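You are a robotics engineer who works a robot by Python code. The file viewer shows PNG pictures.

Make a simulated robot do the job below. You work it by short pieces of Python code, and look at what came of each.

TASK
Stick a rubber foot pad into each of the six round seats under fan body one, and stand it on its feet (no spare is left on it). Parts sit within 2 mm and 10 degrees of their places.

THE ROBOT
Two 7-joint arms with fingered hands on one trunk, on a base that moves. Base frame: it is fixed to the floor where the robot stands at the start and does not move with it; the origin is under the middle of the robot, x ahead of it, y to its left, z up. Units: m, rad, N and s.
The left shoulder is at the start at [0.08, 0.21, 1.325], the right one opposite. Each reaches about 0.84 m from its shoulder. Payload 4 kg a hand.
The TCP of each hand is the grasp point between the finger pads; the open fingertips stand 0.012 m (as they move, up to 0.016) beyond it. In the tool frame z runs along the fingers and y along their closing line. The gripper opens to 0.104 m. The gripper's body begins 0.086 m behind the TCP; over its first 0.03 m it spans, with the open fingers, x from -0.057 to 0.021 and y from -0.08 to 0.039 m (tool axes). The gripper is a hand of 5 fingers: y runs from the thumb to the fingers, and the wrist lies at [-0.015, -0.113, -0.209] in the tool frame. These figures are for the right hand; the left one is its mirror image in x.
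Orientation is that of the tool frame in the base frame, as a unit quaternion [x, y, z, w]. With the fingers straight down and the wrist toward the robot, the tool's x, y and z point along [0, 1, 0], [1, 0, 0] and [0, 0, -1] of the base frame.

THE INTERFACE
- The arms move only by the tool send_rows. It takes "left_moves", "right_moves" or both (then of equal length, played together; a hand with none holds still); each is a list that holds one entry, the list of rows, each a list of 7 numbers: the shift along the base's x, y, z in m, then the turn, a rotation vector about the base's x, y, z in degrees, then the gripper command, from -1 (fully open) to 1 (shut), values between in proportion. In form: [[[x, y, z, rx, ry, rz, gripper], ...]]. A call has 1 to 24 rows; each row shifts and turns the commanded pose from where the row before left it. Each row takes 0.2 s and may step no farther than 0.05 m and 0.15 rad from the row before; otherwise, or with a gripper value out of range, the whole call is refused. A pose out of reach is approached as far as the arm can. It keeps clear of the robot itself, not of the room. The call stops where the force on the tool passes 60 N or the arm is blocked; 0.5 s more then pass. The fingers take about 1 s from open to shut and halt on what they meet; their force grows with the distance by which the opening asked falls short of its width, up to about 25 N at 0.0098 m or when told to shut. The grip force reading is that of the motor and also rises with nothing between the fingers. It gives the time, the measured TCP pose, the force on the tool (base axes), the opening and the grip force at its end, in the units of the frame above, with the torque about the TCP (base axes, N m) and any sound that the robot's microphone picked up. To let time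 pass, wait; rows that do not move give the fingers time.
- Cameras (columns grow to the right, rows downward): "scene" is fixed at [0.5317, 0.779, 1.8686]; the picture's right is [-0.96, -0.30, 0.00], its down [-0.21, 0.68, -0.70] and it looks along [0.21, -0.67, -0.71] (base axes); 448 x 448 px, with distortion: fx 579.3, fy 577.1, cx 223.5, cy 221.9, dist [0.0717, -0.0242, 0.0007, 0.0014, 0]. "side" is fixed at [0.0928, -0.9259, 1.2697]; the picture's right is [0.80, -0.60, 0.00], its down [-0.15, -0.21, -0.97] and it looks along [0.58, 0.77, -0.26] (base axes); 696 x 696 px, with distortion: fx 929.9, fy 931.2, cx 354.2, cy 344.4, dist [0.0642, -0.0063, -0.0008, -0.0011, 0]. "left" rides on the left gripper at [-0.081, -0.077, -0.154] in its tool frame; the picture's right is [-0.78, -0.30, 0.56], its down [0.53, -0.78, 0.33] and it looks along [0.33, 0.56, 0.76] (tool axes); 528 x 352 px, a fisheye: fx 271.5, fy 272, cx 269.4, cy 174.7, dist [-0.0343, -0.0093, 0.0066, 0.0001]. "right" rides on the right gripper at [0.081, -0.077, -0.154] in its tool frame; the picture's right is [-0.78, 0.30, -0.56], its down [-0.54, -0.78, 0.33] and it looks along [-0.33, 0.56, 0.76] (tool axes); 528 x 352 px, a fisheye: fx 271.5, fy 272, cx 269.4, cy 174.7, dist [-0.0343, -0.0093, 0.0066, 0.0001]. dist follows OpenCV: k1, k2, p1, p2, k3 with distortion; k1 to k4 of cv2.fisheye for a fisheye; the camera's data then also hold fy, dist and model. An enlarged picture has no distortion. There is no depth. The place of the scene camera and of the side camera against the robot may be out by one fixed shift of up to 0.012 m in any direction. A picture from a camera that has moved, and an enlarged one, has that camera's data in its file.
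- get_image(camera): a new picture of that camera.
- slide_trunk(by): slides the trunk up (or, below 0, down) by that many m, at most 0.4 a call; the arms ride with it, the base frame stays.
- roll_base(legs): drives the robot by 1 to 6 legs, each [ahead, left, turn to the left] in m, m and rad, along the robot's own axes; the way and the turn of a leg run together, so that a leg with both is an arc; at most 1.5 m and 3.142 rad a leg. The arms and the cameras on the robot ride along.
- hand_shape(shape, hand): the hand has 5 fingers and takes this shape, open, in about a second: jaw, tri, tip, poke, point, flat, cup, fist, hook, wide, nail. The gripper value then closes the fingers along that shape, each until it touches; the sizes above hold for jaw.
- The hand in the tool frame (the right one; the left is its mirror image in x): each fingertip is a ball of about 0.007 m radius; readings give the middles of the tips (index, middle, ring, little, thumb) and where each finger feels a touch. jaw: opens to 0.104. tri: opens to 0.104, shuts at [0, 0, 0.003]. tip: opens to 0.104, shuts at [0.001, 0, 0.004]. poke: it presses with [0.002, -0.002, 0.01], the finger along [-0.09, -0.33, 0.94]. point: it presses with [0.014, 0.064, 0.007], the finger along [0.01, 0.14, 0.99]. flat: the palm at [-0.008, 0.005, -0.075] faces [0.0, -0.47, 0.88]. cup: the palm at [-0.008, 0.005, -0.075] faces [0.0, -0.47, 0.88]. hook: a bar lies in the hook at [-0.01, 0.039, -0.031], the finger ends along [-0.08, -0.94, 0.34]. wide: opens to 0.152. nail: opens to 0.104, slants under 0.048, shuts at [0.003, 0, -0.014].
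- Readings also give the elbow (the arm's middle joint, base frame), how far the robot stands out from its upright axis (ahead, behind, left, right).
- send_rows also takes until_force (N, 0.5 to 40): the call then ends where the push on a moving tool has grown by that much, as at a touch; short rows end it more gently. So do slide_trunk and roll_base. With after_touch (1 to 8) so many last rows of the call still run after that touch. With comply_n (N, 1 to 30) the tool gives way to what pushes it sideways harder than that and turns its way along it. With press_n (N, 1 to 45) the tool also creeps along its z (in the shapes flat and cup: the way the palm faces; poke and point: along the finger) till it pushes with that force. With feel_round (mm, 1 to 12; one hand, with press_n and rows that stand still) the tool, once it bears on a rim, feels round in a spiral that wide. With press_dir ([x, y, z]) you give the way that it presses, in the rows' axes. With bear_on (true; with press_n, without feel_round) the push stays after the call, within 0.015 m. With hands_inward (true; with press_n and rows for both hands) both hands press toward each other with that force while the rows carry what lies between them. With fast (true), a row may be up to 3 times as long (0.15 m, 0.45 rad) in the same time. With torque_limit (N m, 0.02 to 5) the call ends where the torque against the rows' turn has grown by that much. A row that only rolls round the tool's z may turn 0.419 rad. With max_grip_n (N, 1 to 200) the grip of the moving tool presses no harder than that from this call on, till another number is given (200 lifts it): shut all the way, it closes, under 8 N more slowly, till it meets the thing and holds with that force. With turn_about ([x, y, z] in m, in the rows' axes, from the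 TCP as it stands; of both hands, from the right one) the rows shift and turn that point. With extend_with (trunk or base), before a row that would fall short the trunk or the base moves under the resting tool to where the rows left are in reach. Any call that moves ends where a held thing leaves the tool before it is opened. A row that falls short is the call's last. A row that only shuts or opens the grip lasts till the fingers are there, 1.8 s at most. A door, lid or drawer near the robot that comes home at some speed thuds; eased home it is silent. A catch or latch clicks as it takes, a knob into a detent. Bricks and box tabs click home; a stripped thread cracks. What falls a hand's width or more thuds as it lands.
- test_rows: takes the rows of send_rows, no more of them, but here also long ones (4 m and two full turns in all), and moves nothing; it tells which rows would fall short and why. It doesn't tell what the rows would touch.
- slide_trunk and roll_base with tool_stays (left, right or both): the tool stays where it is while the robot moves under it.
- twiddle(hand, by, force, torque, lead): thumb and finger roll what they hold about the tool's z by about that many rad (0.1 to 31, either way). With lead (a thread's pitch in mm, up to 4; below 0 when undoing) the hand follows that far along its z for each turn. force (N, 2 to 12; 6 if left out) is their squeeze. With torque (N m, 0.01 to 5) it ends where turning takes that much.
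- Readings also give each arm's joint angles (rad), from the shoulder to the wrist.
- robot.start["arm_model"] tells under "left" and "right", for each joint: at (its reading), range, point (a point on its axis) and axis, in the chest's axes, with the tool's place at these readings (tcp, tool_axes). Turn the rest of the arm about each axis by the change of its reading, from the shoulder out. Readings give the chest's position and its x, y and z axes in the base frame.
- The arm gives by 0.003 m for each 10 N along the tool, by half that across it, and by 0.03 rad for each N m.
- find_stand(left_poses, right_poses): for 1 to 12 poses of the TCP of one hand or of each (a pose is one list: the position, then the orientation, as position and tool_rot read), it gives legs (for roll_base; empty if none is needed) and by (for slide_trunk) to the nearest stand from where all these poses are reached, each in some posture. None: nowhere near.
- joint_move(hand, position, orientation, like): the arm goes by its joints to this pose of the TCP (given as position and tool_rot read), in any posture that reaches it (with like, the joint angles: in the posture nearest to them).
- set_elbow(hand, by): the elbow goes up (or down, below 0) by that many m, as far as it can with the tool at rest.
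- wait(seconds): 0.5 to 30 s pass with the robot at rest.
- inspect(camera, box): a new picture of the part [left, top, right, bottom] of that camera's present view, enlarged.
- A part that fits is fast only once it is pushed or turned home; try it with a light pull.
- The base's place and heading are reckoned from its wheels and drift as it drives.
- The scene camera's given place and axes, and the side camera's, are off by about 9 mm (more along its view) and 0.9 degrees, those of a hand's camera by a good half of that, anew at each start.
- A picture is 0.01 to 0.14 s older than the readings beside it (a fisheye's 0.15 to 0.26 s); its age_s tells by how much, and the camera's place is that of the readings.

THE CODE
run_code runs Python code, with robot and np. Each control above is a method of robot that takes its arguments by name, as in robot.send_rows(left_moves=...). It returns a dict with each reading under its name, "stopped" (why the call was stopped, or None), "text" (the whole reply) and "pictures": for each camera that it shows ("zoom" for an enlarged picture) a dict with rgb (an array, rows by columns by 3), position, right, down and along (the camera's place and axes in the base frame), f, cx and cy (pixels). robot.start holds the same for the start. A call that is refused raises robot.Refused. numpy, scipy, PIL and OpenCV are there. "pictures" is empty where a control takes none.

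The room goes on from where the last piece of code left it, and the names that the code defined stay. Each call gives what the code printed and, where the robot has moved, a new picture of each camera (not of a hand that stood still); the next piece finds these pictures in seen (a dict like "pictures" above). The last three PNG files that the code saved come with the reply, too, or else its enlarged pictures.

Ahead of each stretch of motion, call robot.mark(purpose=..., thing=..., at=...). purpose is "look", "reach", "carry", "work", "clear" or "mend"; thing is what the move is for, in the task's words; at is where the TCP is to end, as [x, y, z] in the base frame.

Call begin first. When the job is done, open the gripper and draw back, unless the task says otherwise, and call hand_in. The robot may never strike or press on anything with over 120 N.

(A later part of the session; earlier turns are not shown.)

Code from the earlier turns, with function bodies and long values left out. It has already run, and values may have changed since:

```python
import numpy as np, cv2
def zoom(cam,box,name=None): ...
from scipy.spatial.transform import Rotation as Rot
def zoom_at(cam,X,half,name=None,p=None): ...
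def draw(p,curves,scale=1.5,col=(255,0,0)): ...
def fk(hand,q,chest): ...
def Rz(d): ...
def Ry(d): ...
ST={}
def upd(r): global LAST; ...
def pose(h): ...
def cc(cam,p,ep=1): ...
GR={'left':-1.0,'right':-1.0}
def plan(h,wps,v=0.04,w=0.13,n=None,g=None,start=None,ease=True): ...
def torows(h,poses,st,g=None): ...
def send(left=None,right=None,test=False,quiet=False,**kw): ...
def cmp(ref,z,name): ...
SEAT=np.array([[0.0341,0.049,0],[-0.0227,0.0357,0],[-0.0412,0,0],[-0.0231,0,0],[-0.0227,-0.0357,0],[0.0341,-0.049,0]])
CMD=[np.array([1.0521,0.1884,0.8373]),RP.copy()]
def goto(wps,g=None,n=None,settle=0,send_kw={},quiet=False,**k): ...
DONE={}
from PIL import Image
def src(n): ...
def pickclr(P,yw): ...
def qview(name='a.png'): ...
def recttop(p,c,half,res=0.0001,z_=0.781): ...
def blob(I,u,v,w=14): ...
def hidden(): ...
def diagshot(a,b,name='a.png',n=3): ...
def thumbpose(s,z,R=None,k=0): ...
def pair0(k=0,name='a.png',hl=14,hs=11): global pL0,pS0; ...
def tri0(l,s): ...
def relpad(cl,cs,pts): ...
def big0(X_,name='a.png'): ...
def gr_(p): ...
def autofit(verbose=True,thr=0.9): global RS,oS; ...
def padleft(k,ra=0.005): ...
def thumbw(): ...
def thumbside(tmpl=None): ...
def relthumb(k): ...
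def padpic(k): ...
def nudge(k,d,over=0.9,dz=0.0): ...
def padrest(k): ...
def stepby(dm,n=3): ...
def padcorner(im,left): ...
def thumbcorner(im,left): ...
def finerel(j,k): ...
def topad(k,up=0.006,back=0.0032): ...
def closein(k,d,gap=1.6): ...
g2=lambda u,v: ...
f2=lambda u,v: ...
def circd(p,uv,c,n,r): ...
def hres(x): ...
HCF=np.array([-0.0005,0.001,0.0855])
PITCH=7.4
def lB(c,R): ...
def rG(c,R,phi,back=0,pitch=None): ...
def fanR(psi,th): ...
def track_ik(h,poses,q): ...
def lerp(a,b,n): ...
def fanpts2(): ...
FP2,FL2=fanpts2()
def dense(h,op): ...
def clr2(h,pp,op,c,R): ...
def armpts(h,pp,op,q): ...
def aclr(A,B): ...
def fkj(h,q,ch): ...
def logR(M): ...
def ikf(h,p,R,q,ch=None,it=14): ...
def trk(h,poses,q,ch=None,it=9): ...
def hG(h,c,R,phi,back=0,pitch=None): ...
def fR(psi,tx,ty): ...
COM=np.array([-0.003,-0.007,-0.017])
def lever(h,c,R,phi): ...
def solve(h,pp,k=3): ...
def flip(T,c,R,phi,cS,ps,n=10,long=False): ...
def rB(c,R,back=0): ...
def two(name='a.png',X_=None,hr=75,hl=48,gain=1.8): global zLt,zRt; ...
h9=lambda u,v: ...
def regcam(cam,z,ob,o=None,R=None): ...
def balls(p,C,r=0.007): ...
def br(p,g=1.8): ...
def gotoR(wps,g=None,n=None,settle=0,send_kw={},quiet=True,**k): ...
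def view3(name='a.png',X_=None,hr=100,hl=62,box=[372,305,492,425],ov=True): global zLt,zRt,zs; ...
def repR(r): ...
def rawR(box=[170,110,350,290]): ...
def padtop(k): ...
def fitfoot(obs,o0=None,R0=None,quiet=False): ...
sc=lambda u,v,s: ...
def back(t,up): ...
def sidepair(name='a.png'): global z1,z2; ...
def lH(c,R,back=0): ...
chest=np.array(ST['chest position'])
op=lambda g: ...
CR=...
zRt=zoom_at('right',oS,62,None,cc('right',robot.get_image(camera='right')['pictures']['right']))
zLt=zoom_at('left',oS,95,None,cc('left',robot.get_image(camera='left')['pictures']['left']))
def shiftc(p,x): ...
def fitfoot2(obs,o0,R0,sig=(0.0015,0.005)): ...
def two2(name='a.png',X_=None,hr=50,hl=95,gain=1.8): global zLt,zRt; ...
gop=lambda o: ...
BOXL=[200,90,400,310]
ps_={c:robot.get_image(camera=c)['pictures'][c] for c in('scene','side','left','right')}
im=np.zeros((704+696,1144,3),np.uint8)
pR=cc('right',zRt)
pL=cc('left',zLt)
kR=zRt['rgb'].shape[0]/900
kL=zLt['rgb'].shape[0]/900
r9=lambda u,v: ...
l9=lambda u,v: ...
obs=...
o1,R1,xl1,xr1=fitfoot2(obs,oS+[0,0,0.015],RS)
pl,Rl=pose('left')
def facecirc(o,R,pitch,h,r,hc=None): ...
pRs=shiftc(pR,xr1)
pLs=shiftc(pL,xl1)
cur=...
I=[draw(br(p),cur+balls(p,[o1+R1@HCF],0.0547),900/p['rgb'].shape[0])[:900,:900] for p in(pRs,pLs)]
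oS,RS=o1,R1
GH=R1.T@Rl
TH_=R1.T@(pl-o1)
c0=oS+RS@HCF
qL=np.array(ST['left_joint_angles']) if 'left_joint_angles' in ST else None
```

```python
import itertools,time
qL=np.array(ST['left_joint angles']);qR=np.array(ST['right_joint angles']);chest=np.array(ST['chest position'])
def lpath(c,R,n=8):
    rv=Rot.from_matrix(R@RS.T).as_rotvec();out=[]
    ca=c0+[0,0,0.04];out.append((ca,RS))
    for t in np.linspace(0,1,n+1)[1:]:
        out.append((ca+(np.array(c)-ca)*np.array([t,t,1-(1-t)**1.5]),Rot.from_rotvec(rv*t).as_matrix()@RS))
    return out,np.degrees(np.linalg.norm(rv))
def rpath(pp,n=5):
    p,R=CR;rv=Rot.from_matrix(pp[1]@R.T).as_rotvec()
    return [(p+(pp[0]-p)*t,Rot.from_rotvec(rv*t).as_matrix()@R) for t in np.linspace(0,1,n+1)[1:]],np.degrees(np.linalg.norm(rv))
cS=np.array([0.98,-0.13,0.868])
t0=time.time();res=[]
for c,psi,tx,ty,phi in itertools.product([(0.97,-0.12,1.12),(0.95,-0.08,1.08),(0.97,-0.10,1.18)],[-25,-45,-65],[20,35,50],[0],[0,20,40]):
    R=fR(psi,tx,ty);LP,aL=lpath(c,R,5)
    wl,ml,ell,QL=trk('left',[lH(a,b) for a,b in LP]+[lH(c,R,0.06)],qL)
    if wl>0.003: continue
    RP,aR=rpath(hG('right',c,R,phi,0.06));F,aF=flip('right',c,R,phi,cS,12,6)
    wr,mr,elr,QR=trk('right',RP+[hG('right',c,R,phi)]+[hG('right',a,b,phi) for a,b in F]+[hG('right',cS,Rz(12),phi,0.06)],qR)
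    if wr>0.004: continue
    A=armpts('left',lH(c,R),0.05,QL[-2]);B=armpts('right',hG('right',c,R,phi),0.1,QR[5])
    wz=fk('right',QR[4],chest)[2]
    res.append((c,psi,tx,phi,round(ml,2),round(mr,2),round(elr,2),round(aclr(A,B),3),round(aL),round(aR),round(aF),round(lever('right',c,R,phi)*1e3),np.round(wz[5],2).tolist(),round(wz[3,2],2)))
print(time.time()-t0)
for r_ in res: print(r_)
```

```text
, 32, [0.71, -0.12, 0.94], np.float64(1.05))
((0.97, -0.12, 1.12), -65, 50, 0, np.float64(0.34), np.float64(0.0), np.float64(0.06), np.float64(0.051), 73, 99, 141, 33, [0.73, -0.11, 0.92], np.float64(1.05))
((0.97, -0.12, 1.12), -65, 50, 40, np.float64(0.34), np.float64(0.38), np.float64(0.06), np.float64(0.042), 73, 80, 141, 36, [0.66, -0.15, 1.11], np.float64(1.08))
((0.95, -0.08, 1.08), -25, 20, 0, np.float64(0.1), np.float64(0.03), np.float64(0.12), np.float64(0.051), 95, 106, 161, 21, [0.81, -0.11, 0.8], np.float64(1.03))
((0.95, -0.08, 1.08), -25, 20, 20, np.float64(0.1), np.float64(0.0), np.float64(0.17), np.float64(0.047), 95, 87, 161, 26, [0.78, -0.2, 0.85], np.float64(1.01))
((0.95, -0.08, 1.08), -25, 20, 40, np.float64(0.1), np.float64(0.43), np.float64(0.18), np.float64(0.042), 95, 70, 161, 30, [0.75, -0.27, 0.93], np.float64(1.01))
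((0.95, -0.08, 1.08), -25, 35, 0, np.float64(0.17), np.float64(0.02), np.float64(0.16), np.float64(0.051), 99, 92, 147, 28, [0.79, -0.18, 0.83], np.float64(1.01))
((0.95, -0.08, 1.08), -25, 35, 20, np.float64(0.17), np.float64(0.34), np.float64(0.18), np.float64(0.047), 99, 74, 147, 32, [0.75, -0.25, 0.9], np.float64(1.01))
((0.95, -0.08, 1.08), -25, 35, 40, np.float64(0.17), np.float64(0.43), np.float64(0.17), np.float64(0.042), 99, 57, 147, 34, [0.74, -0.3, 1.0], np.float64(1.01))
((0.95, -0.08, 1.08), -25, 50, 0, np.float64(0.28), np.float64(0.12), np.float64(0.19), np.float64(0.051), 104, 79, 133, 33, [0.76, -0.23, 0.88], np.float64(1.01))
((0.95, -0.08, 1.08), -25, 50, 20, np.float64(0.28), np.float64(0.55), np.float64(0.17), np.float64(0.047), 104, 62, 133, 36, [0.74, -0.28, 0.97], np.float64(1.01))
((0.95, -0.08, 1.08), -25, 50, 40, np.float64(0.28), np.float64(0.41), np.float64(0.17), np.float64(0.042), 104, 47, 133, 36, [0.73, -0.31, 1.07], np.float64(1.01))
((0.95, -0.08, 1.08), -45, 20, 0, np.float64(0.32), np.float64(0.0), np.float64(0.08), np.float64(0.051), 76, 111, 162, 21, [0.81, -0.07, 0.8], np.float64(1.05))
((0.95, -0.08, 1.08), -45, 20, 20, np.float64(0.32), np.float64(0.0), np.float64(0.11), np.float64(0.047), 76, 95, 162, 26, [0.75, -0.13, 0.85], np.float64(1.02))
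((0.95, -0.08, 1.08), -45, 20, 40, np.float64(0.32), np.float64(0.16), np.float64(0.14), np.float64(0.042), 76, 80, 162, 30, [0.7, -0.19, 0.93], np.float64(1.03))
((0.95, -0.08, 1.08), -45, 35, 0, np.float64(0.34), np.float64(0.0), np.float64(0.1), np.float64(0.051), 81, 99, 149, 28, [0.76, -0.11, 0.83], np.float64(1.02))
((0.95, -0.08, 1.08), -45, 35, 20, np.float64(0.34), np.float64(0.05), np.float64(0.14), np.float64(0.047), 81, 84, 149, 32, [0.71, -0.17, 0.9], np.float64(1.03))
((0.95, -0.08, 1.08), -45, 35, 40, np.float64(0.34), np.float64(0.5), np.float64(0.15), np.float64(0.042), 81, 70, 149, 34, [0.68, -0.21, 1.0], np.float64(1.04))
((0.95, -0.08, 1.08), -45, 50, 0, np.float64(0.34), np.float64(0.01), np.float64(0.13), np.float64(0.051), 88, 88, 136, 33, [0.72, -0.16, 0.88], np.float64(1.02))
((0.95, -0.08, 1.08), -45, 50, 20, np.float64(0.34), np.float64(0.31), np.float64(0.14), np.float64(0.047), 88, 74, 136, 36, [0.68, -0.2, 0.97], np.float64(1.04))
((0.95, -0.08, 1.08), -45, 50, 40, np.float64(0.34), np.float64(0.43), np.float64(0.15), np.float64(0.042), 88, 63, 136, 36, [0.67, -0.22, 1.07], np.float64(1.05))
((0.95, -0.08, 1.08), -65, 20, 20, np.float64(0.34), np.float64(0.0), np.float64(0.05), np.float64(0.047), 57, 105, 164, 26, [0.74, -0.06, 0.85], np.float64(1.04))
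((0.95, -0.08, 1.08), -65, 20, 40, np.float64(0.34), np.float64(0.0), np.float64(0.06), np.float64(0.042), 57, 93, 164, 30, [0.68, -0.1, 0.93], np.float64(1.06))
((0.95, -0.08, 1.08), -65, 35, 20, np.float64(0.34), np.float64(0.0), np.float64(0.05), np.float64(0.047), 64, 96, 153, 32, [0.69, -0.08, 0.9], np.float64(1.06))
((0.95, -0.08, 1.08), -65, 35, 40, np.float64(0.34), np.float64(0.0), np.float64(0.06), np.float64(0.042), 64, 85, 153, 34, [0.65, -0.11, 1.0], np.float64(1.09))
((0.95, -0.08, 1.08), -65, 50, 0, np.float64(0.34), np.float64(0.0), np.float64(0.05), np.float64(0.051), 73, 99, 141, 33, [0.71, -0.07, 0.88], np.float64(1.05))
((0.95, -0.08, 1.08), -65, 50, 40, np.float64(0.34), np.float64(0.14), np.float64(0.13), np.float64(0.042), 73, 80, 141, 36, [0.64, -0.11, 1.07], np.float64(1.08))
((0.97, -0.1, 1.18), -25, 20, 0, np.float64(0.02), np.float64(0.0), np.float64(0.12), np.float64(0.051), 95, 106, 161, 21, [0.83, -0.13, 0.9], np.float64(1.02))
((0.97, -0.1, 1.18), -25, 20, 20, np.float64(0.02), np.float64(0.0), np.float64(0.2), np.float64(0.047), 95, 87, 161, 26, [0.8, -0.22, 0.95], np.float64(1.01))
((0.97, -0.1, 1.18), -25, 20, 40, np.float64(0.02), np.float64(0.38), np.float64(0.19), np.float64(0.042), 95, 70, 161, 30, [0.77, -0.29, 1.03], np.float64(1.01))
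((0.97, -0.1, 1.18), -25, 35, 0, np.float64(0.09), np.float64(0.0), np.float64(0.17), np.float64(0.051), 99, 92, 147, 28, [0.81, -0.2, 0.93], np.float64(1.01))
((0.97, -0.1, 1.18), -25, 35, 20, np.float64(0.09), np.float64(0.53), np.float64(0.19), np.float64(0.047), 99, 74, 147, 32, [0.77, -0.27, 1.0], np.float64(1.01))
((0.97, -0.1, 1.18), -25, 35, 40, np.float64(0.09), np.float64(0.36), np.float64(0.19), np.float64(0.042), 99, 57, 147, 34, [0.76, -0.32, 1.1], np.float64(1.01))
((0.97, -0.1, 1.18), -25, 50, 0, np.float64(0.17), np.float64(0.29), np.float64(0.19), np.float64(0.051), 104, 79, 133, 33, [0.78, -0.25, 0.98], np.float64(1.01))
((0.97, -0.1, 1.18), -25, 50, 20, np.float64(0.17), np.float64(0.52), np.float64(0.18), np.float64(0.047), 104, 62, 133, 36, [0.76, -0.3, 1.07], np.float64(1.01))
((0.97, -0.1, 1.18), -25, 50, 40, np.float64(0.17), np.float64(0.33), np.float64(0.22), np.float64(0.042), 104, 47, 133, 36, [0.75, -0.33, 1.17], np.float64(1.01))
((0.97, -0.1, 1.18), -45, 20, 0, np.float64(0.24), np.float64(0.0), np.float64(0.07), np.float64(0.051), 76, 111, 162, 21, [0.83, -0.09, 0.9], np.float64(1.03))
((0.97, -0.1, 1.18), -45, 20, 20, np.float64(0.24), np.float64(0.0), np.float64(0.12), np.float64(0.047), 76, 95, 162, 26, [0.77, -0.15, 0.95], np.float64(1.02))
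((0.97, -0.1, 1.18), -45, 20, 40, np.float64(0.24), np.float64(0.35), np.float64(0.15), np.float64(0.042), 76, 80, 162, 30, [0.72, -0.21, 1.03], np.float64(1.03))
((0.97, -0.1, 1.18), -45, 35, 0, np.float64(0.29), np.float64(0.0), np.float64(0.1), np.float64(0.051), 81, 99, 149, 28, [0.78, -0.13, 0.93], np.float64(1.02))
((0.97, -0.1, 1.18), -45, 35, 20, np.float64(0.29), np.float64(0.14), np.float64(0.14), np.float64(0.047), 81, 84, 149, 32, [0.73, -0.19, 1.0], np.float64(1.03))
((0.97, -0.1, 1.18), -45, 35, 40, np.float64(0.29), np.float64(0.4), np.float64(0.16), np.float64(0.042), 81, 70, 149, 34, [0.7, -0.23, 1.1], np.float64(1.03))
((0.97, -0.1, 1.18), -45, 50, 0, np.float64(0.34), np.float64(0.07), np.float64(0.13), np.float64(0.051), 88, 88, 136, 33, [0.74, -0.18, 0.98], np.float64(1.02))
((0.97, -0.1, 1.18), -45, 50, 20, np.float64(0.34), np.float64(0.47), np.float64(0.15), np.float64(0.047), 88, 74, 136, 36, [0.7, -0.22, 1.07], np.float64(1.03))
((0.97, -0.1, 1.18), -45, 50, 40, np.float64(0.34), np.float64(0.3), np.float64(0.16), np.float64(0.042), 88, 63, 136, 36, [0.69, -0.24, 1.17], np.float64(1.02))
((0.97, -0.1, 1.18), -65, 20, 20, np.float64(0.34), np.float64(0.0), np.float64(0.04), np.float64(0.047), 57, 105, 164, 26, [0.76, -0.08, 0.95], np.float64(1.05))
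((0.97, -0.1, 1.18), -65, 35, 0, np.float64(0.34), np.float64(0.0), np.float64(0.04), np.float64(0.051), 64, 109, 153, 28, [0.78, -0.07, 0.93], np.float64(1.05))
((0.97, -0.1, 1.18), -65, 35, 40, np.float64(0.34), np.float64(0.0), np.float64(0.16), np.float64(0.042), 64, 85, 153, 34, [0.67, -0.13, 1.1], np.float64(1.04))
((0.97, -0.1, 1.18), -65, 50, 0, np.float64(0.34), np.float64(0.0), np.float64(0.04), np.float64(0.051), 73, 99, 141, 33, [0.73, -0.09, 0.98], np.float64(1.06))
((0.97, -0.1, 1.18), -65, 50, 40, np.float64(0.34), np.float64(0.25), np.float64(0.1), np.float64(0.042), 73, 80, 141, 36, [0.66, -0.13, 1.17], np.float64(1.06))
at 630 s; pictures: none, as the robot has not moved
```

```python
OBS=np.array([[0.945,-0.37,0.868,0.068],[1.07,-0.33,0.868,0.068],[0.945,-0.37,0.79,0.085],[1.07,-0.33,0.79,0.085]]+[[0.925+0.065*np.cos(a),0.022+0.065*np.sin(a),0.80,0.026] for a in np.linspace(0,6.28,16)])
def fanpts(c,R): return np.c_[c+FP2[:,:3]@R.T,FP2[:,3]]
def bench(A): m=A[:,0]+A[:,3]>0.74;return (A[m,2]-A[m,3]).min()-0.781
def evalH(c,psi,tx,phi,ps=12,bk=0.075,verbose=False):
    c=np.array(c);R=fR(psi,tx,0);LP,aL=lpath(c,R,6)
    wl,ml,ell,QL=trk('left',[lH(a,b) for a,b in LP]+[lH(c,R,0.06)],qL)
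    RP,aR=rpath(hG('right',c,R,phi,bk),6);F,aF=flip('right',c,R,phi,cS,ps,8)
    PP=RP+[hG('right',c,R,phi)]+[hG('right',a,b,phi) for a,b in F]+[hG('right',cS,Rz(ps),phi,0.06)]
    wr,mr,elr,QR=trk('right',PP,qR)
    AR=[armpts('right',pp,0.11,q) for pp,q in zip(PP,QR)]
    co=min(aclr(A,OBS) for A in AR);cb=min(bench(A) for A in AR)
    cf=min(aclr(fanpts(a,b),AR[5]) for a,b in LP)
    cl=min(aclr(armpts('left',lH(a,b),0.05,q),AR[5]) for (a,b),q in zip(LP,QL))
    cfo=min(aclr(fanpts(a,b),OBS) for a,b in F)
    print(c,psi,tx,phi,'err',round(wl,4),round(wr,4),'marg',round(ml,2),round(mr,2),'obs',round(co,3),'bench',round(cb,3),'fan-right',round(cf,3),'L-R',round(cl,3),'fan-obs',round(cfo,3),'ang',round(aL),round(aR),round(aF),clr2('right',hG('right',c,R,phi),0.09,c,R))
    if verbose: print(np.round(QL,2));print(np.round(QR,2))
for a in [((0.95,-0.08,1.08),-25,35,20),((0.96,-0.09,1.10),-32,35,25),((0.96,-0.09,1.10),-35,35,30),((0.96,-0.09,1.10),-32,40,20),((0.97,-0.12,1.12),-25,35,20),((0.97,-0.12,1.12),-30,35,20),((0.97,-0.12,1.13),-25,35,0),((0.97,-0.10,1.10),-30,30,25),((0.97,-0.10,1.08),-40,35,35)]: evalH(*a)
```

```text
[ 0.95 -0.08  1.08] -25 35 20 err 0.0 0.0 marg 0.17 0.34 obs 0.06 bench 0.055 fan-right 0.04 L-R 0.118 fan-obs 0.019 ang 99 74 147 {'head': -15, 'rim': -1, 'shaft': 2, 'knob': 43, 'neck': 45, 'foot': 85, 'pad': 94}
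[ 0.96 -0.09  1.1 ] -32 35 25 err 0.0 0.0 marg 0.24 0.43 obs 0.085 bench 0.088 fan-right 0.04 L-R 0.116 fan-obs 0.019 ang 93 73 148 {'head': -15, 'rim': -1, 'shaft': 2, 'knob': 42, 'neck': 46, 'foot': 84, 'pad': 93}
[ 0.96 -0.09  1.1 ] -35 35 30 err 0.0 0.0 marg 0.27 0.51 obs 0.085 bench 0.087 fan-right 0.04 L-R 0.114 fan-obs 0.019 ang 90 71 148 {'head': -15, 'rim': 0, 'shaft': 2, 'knob': 40, 'neck': 48, 'foot': 83, 'pad': 92}
[ 0.96 -0.09  1.1 ] -32 40 20 err 0.0 0.0 marg 0.26 0.42 obs 0.085 bench 0.089 fan-right 0.04 L-R 0.117 fan-obs 0.019 ang 94 73 143 {'head': -15, 'rim': -1, 'shaft': 2, 'knob': 43, 'neck': 45, 'foot': 85, 'pad': 94}
[ 0.97 -0.12  1.12] -25 35 20 err 0.0 0.0 marg 0.17 0.46 obs 0.061 bench 0.089 fan-right 0.04 L-R 0.118 fan-obs 0.019 ang 99 74 147 {'head': -15, 'rim': -1, 'shaft': 2, 'knob': 43, 'neck': 45, 'foot': 85, 'pad': 94}
[ 0.97 -0.12  1.12] -30 35 20 err 0.0 0.0 marg 0.23 0.38 obs 0.07 bench 0.089 fan-right 0.04 L-R 0.118 fan-obs 0.019 ang 94 76 147 {'head': -15, 'rim': -1, 'shaft': 2, 'knob': 43, 'neck': 45, 'foot': 85, 'pad': 94}
[ 0.97 -0.12  1.13] -25 35 0 err 0.0 0.0 marg 0.16 0.01 obs 0.022 bench 0.03 fan-right 0.039 L-R 0.11 fan-obs 0.019 ang 99 92 147 {'head': -15, 'rim': 0, 'shaft': 2, 'knob': 47, 'neck': 39, 'foot': 88, 'pad': 96}
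[ 0.97 -0.1   1.1 ] -30 30 25 err 0.0 0.0 marg 0.22 0.29 obs 0.064 bench 0.075 fan-right 0.04 L-R 0.114 fan-obs 0.019 ang 93 76 152 {'head': -15, 'rim': -1, 'shaft': 2, 'knob': 42, 'neck': 46, 'foot': 84, 'pad': 93}
[ 0.97 -0.1   1.08] -40 35 35 err 0.0 0.0 marg 0.34 0.5 obs 0.083 bench 0.086 fan-right 0.04 L-R 0.112 fan-obs 0.019 ang 85 70 149 {'head': -15, 'rim': -1, 'shaft': 2, 'knob': 39, 'neck': 49, 'foot': 82, 'pad': 91}
at 630 s; pictures: none, as the robot has not moved
```

```python
cH=np.array([0.96,-0.09,1.10]);RH=fR(-32,35,0);PHI=22
LP,aL=lpath(cH,RH,6)
WL=[lH(c0+[0,0,0.02],RS)]+[lH(a,b) for a,b in LP]
pre=hG('right',cH,RH,PHI,0.08)
w1=WL[:5]
n=14
pL_,sL=plan('left',w1,start=(CMD[0],CMD[1]),n=n,v=0.02,w=0.09);pR_,sR=plan('right',[pre],start=(CR[0],CR[1]),n=n)
rowsL=torows('left',pL_,sL,1.0);rowsR=torows('right',pR_,sR,-0.5)
print(np.round(np.array(rowsL),3));print(np.round(np.array(rowsR)[3],3),pre[0])
_,_,_,QL=trk('left',pL_,qL);_,_,_,QR=trk('right',pR_,qR)
for a,b,q1,q2 in zip(pL_,pR_,QL,QR):
    Rf=a[1]@GH.T;cf=a[0]-Rf@(TH_-HCF);A=armpts('right',b,0.113,q2)
    print(np.round(cf,3),round(aclr(fanpts(cf,Rf),A),3),round(aclr(armpts('left',a,0.05,q1),A),3),round(aclr(A,OBS),3),round(bench(A),3))
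send(left=rowsL,right=rowsR,test=True)
```

```text
[[-0.    -0.001  0.009 -0.018  0.165 -0.069  1.   ]
 [-0.    -0.     0.017 -0.022  0.197 -0.083  1.   ]
 [ 0.    -0.     0.017 -0.095  0.277  0.641  1.   ]
 [ 0.001 -0.003  0.015 -0.584  1.714  3.965  1.   ]
 [ 0.003 -0.006  0.014 -0.584  1.714  3.965  1.   ]
 [ 0.003 -0.006  0.013 -0.584  1.714  3.965  1.   ]
 [ 0.002 -0.005  0.013 -0.584  1.714  3.965  1.   ]
 [ 0.002 -0.005  0.013 -0.584  1.714  3.965  1.   ]
 [ 0.002 -0.005  0.012 -0.584  1.714  3.965  1.   ]
 [ 0.002 -0.005  0.012 -0.584  1.714  3.965  1.   ]
 [ 0.002 -0.005  0.011 -0.584  1.714  3.965  1.   ]
 [ 0.002 -0.005  0.011 -0.584  1.714  3.965  1.   ]
 [ 0.002 -0.005  0.011 -0.584  1.714  3.965  1.   ]
 [ 0.001 -0.002  0.005 -0.263  0.771  1.784  1.   ]]
[-0.003  0.002  0.001  5.072 -0.665 -2.748 -0.5  ] [ 0.9133 -0.16    1.0482]
[0.925 0.023 0.863] 0.158 0.196 0.116 0.223
[0.925 0.023 0.879] 0.149 0.191 0.111 0.222
[0.925 0.022 0.896] 0.138 0.188 0.103 0.22
[0.925 0.019 0.911] 0.13 0.182 0.095 0.208
[0.927 0.013 0.925] 0.118 0.168 0.089 0.196
[0.93  0.006 0.938] 0.107 0.156 0.082 0.189
[0.932 0.    0.951] 0.101 0.147 0.078 0.174
[ 0.933 -0.005  0.964] 0.097 0.139 0.077 0.156
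[ 0.935 -0.01   0.977] 0.091 0.133 0.077 0.14
[ 0.937 -0.015  0.989] 0.088 0.129 0.081 0.124
[ 0.938 -0.021  1.   ] 0.086 0.126 0.086 0.11
[ 0.94  -0.026  1.012] 0.075 0.125 0.092 0.097
[ 0.942 -0.031  1.022] 0.066 0.125 0.099 0.086
[ 0.942 -0.034  1.027] 0.062 0.125 0.103 0.081
every row is in reach
left fingertips at the last pose, as now bent (base frame): [[0.943, -0.02, 1.09], [0.957, -0.012, 1.092], [0.976, -0.012, 1.101], [0.979, 0.009, 1.107], [0.938, -0.004, 1.084]]
right fingertips at the last pose, as now bent (base frame): [[0.968, -0.192, 1.053], [0.973, -0.184, 1.039], [0.976, -0.178, 1.023], [0.97, -0.185, 0.999], [0.856, -0.131, 1.048]]
at 630 s; pictures: scene, side
```

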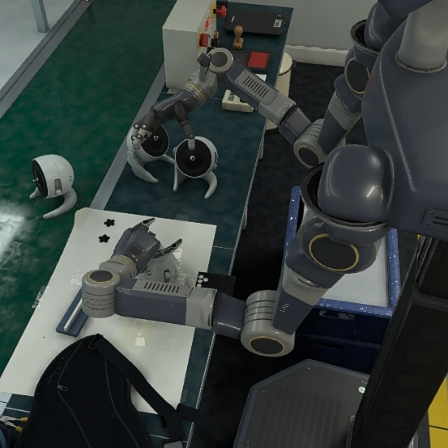

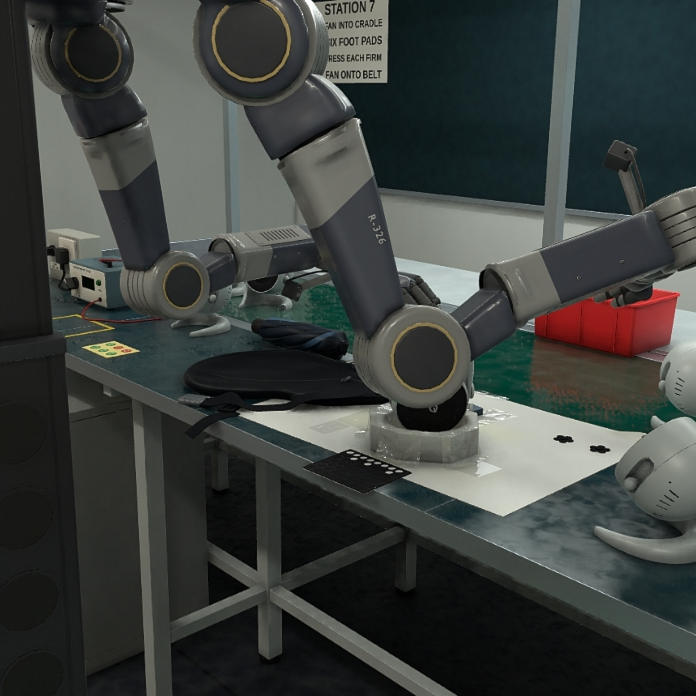

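```python
refL=zoom('left',BOXL)
robot.mark(purpose='carry',thing='fan body one',at=[float(x) for x in lH(cH,RH)[0]])
r=send(left=rowsL,right=rowsR)
if not r['stopped']:
    CMD[0],CMD[1]=w1[-1];CR[0],CR[1]=pre
print(r['text'])
cmp(refL,zoom('left',BOXL),'b.png')
```

```text
t 632.8 stopped None
  left [0.9409, -0.0101, 1.0854] F [-0.1, 0.2, -3.0] T [0.06, 0.01, 0.0] open 0.0189 grip 25.4 q [-0.37, 0.351, 0.218, 1.871, 0.661, -1.292, -0.726]
  right [0.9148, -0.1588, 1.0479] F [-0.3, 0.4, 0.4] T [0.04, 0.01, -0.02] open 0.1127 grip 0.1 q [0.674, -0.173, -0.349, 1.358, 2.384, -1.042, -0.461]
  left_touch [[-0.0099, 0.0209, -0.0208], [0.0133, 0.0085, -0.0017], [0.03, 0.0219, -0.0002], None, [0.0, -0.0109, -0.0056]]
clock: 632.8
left_position: [0.9409, -0.0101, 1.0854]
left_tool_rot: [0.923, 0.287, 0.114, 0.231]
left_wrist_force: [-0.1, 0.2, -3.0]
left_ft_torque: [0.06, 0.01, 0.0]
left_opening: 0.0189
left_grip_force: 25.4
left_shape: wide
left_fingertips: [[-0.0061, 0.0115, 0.0021], [0.0103, 0.0113, 0.0012], [0.0269, 0.0254, 0.0003], [0.0421, 0.0139, -0.0126], [0.0007, -0.0076, -0.0008]]
left_touch: [[-0.0099, 0.0209, -0.0208], [0.0133, 0.0085, -0.0017], [0.03, 0.0219, -0.0002], -, [0.0, -0.0109, -0.0056]]
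left_joint angles: [-0.37, 0.351, 0.218, 1.871, 0.661, -1.292, -0.726]
left_elbow: [0.597, 0.182, 1.0174]
right_position: [0.9148, -0.1588, 1.0479]
right_tool_rot: [0.409, 0.24, 0.751, -0.459]
right_wrist_force: [-0.3, 0.4, 0.4]
right_ft_torque: [0.04, 0.01, -0.02]
right_opening: 0.1127
right_grip_force: 0.1
right_shape: wide
right_fingertips: [[0.0052, 0.0633, 0.0011], [-0.0105, 0.0646, -0.0001], [-0.0273, 0.0647, -0.0022], [-0.0429, 0.0618, -0.0222], [0.0002, -0.0647, -0.0015]]
right_joint angles: [0.674, -0.173, -0.349, 1.358, 2.384, -1.042, -0.461]
right_elbow: [0.4624, -0.164, 1.0167]
left joints allow a turn about the tool's z of: [3.316, -4.363]
right joints allow a turn about the tool's z of: [2.793, -0.524]
trunk travel left (down, up): [-0.682, 0.158]
robot x, y, heading: [0.4413, 0.0058, -0.005]
stands out: [0.551, 0.27, 0.293, 0.316]
chest position: [0.4428, 0.0059, 1.3072]
chest axes: [[1.0, -0.0047, -0.0021], [0.0047, 1.0, 0.0003], [0.0021, -0.0003, 1.0]]
at 633 s; pictures: scene, right, left, side, b.png
```

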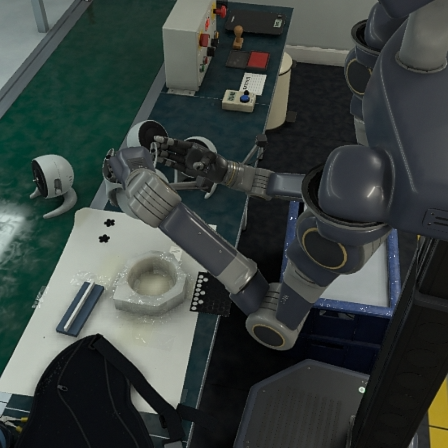

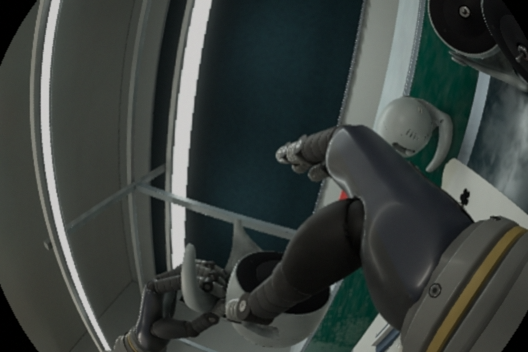

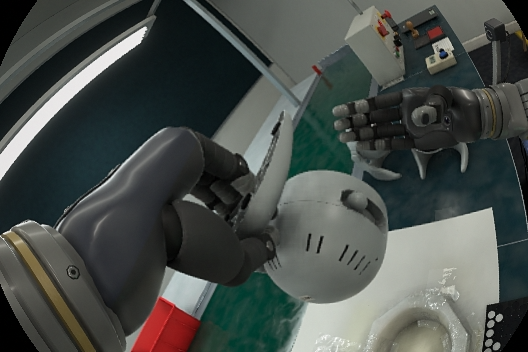

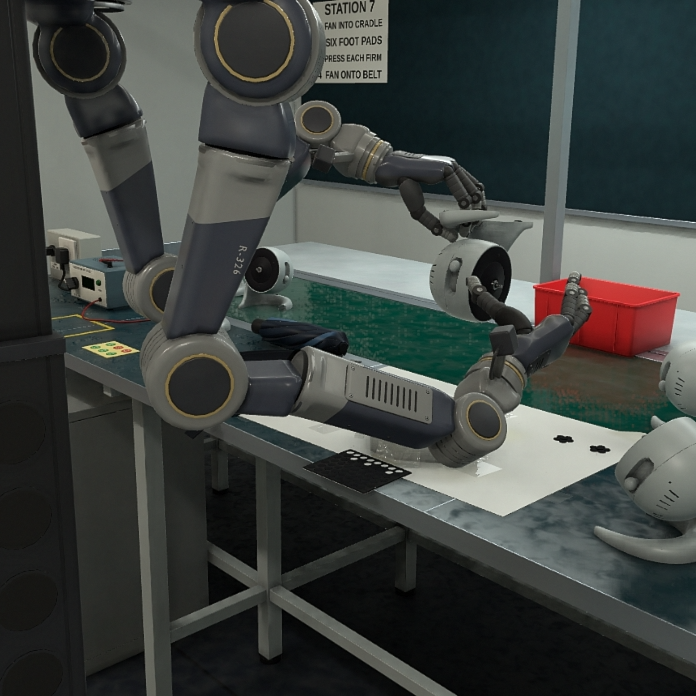

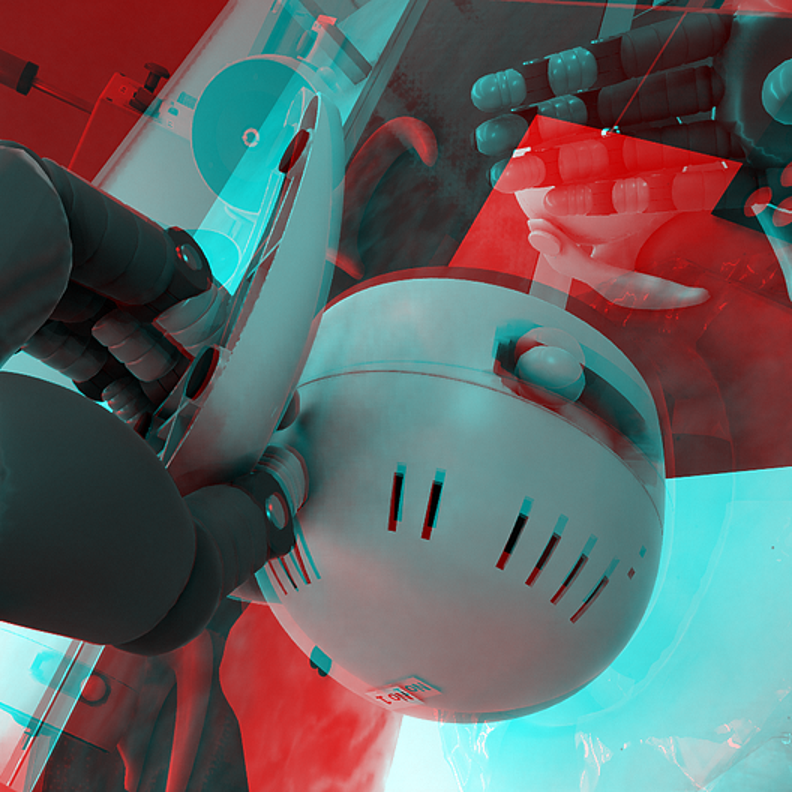

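```python
z_a=zoom('left',BOXL)
r=upd(robot.wait(seconds=1.0));z_b=zoom('left',BOXL)
cmp(z_a,z_b,'b.png')
pl,Rl=pose('left');Rf=Rl@GH.T;of=pl-Rf@TH_
print(r['left_touch'],r['left_opening'],r['left_ft_torque'],r['left_mean force'])
zs=zoom_at('side',of+Rf@[0,0,0.04],65,None,cc('side',robot.get_image(camera='side')['pictures']['side']))
zc=zoom_at('scene',of,45,None,cc('scene',robot.get_image(camera='scene')['pictures']['scene']))
Image.fromarray(np.hstack([cv2.resize(br(z)['rgb'],(900,900),interpolation=cv2.INTER_CUBIC) for z in(zs,zc)])).save('a.png')
```

```text
[[-0.0094, 0.0225, -0.021], [0.0124, 0.0076, -0.0034], [0.0301, 0.0212, -0.0011], None, [-0.0004, -0.0109, -0.0067]] 0.0192 [0.06, 0.01, -0.03] [0.21, -0.01, -3.24]
at 634 s; pictures: scene, side, b.png, a.png
```

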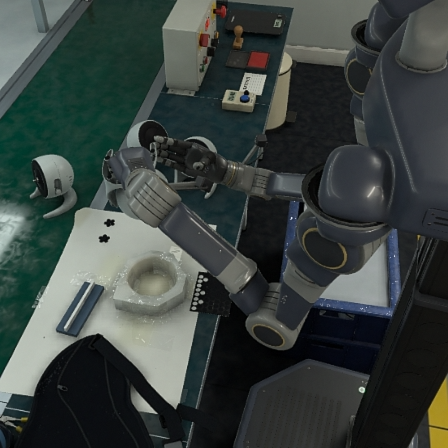

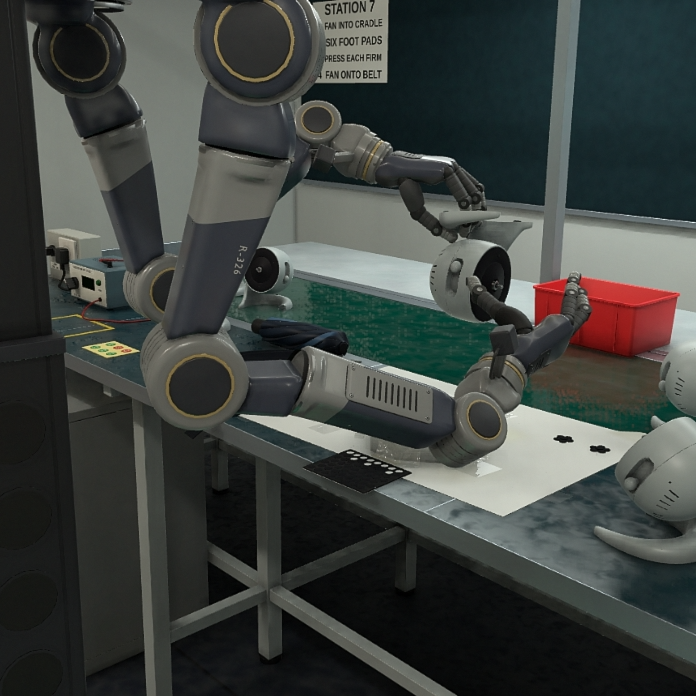

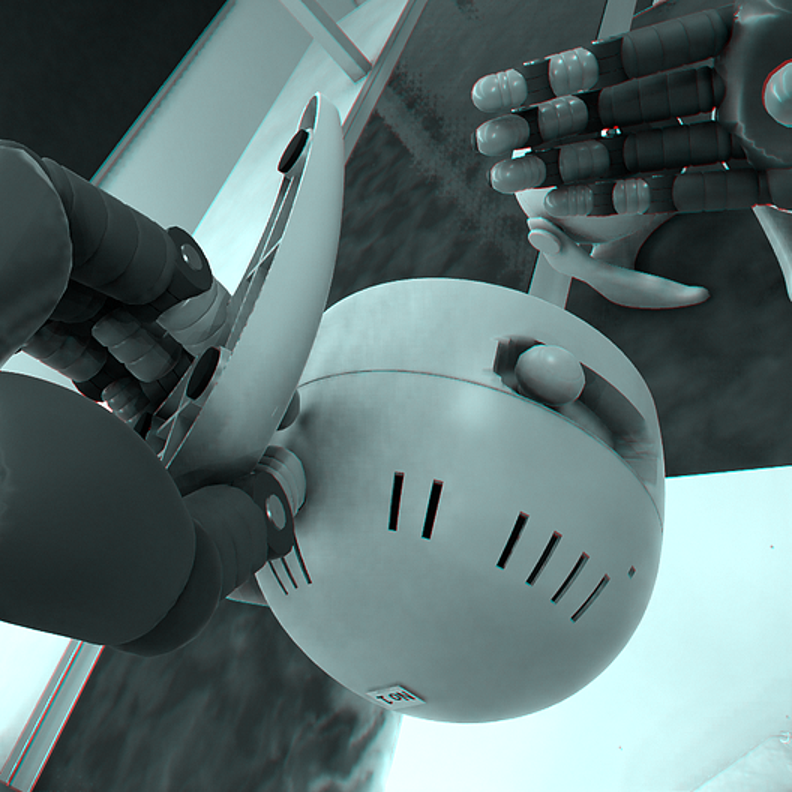

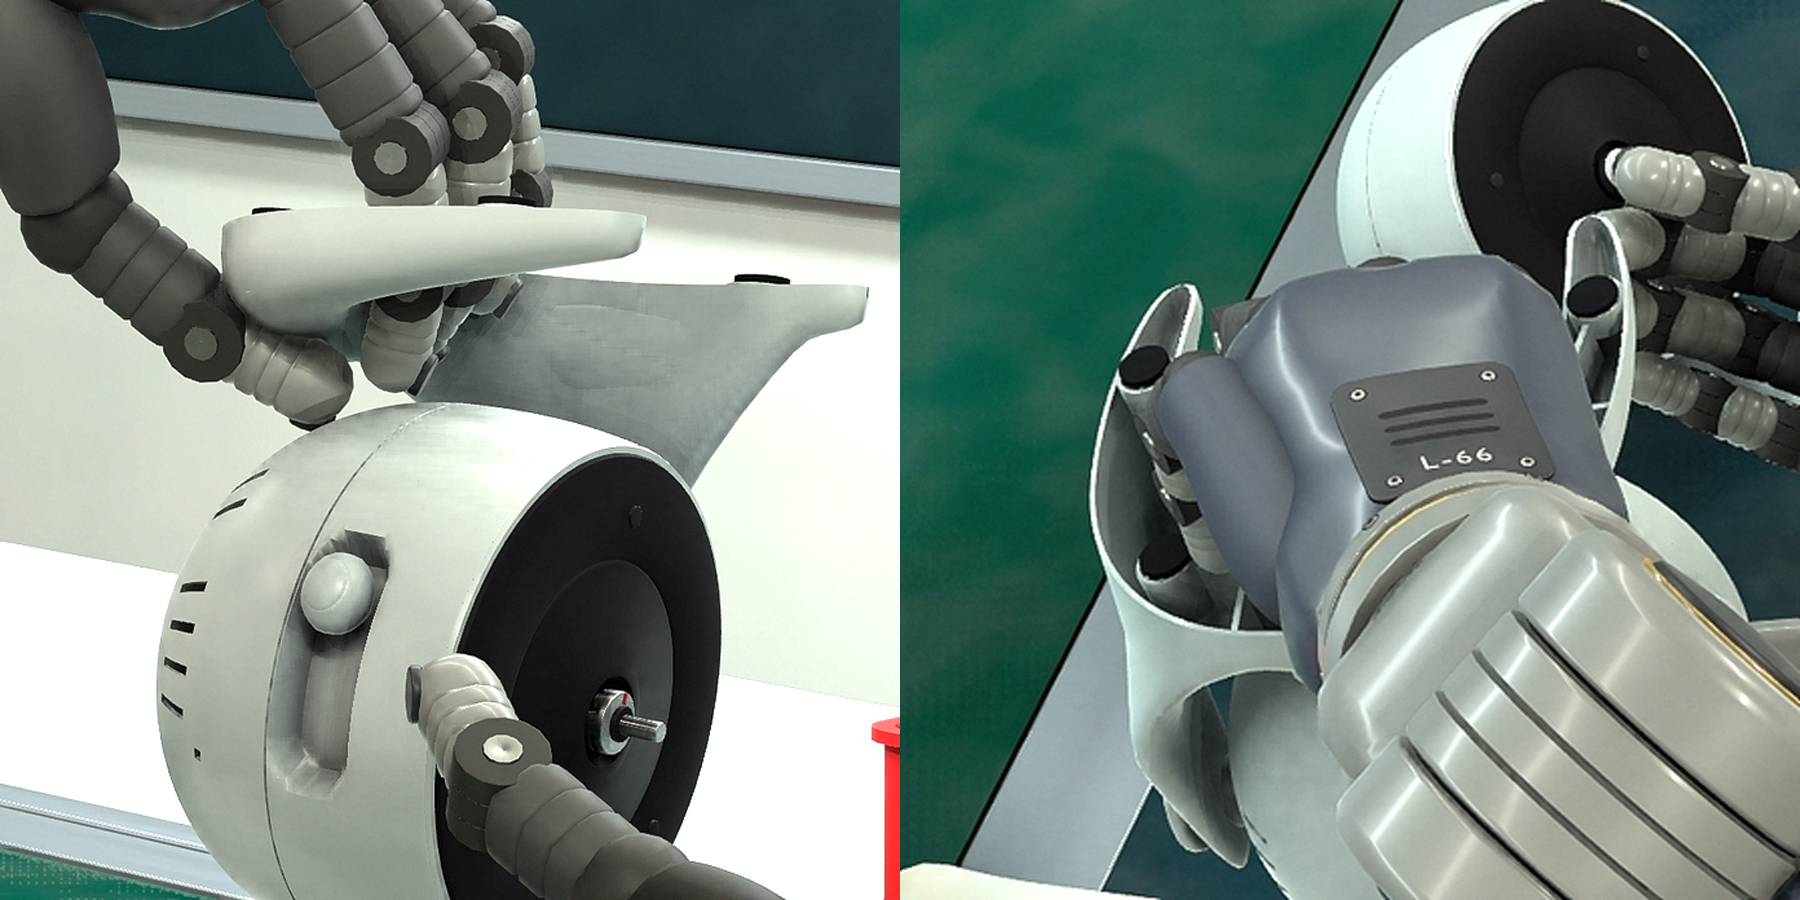

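```python
RH=fR(-32,28,0);PHI=29
qL=np.array(ST['left_joint angles']);qR=np.array(ST['right_joint angles'])
Rf0=CMD[1]@GH.T;cf0=CMD[0]-Rf0@(TH_-HCF)
rv=Rot.from_matrix(RH@Rf0.T).as_rotvec()
W=[lH(cf0+(cH-cf0)*np.array([t,t**1.3,1-(1-t)**1.4]),Rot.from_rotvec(rv*t).as_matrix()@Rf0) for t in(0.25,0.5,0.75,1)]
pL_,sL=plan('left',W,start=(CMD[0],CMD[1]),v=0.02,w=0.085)
w,m,el,QL=trk('left',pL_,qL);A=armpts('right',pose('right'),0.113,qR)
cl=[]
for a in pL_:
    Rf=a[1]@GH.T;cf=a[0]-Rf@(TH_-HCF);cl.append(round(aclr(fanpts(cf,Rf),A),3))
print(len(pL_),w,m,cl)
assert min(cl)>0.025 and w<0.002
r=goto(W,g=1.0,v=0.02,w=0.085,quiet=False)
cmp(z_b,zoom('left',BOXL),'b.png')
```

```text
11 1.352153949041851e-12 0.3805859419178166 [np.float64(0.059), np.float64(0.056), np.float64(0.056), np.float64(0.056), np.float64(0.056), np.float64(0.056), np.float64(0.055), np.float64(0.055), np.float64(0.053), np.float64(0.047), np.float64(0.044)]
t 636.4 stopped None
  left [0.9534, -0.0669, 1.1583] F [-0.1, 0.2, -3.6] T [0.01, 0.06, -0.04] open 0.019 grip 25.1 q [-0.742, 0.7, 0.049, 1.799, -0.41, -1.546, 0.325]
  left_touch [[-0.01, 0.0216, -0.0204], [0.0126, 0.007, -0.0032], [0.0294, 0.0202, -0.0027], [0.0399, 0.0132, -0.0068], [-0.0025, -0.0118, -0.007]]
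at 636 s; pictures: scene, left, side, b.png
```

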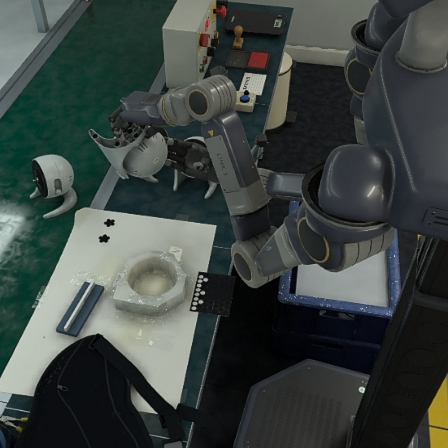

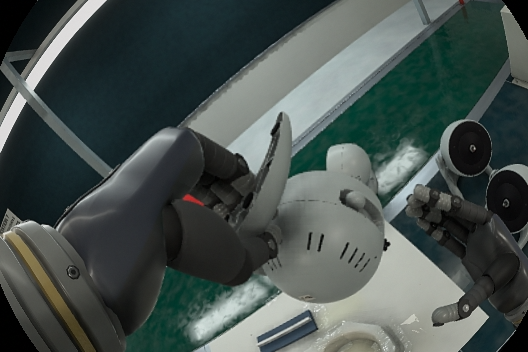

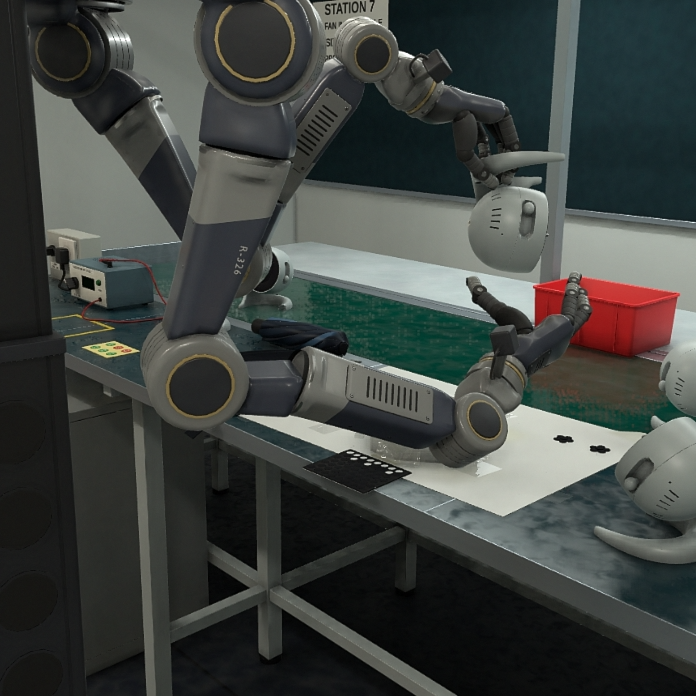

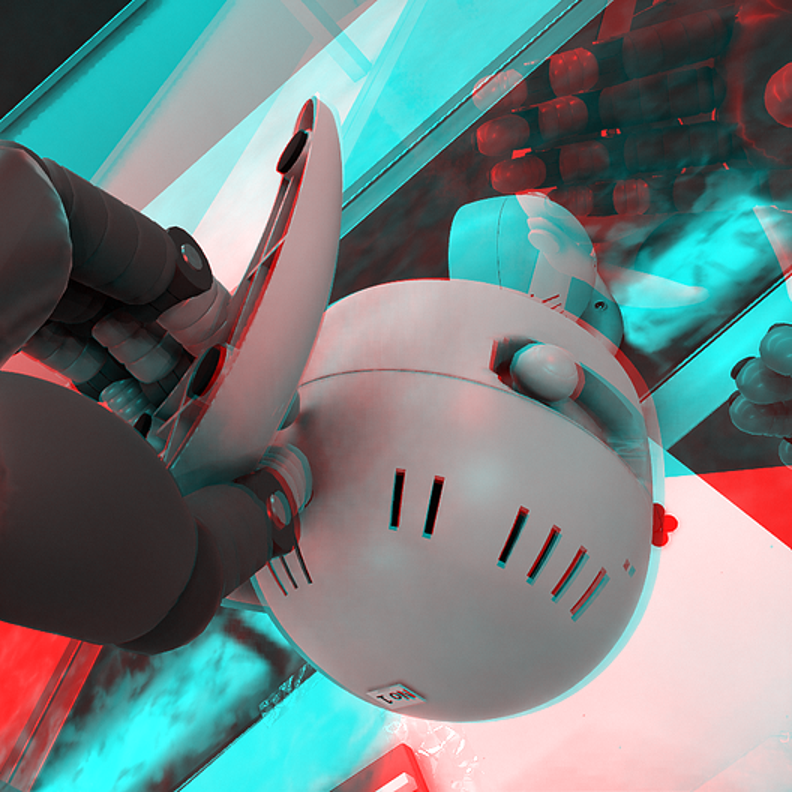

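```python
pl,Rl=pose('left');Rf=Rl@GH.T;of=pl-Rf@TH_;cf=of+Rf@HCF
def quad(X_,hr=85,hl=100,hs=62,hc=42,curves=None,names=('a.png','b.png')):
    global Q4
    Q4={}
    for cam,h in(('right',hr),('left',hl),('side',hs),('scene',hc)):
        Q4[cam]=zoom_at(cam,X_,h,None,cc(cam,robot.get_image(camera=cam)['pictures'][cam]))
    showq(curves,names)
def showq(curves=None,names=('a.png','b.png'),P=None):
    I=[]
    for cam in('right','left','side','scene'):
        p=cc(cam,Q4[cam]) if P is None else P[cam]
        I.append(draw(br(p),curves(p) if curves else [],900/p['rgb'].shape[0])[:900,:900])
    Image.fromarray(np.hstack(I[:2])).save(names[0]);Image.fromarray(np.hstack(I[2:])).save(names[1])
q9=lambda cam,u,v:(np.array([u,v])+.5)*Q4[cam]['rgb'].shape[0]/900-.5
def modelc(o,R,pitch=None):
    pitch=PITCH if pitch is None else pitch
    return lambda p:[facecirc(o,R,pitch,0.0322,0.0522)[::2],facecirc(o,R,pitch,-0.0022,0.0545)[::2],np.array([o+R@padtop(k) for k in range(6)])]+balls(p,[o+R@HCF],0.0547)
quad(cf+Rf@[0,0,-0.02],curves=modelc(of,Rf))
print(cf)
```

```text
[ 0.9595 -0.0913  1.0995]
at 636 s; pictures: a.png, b.png
```

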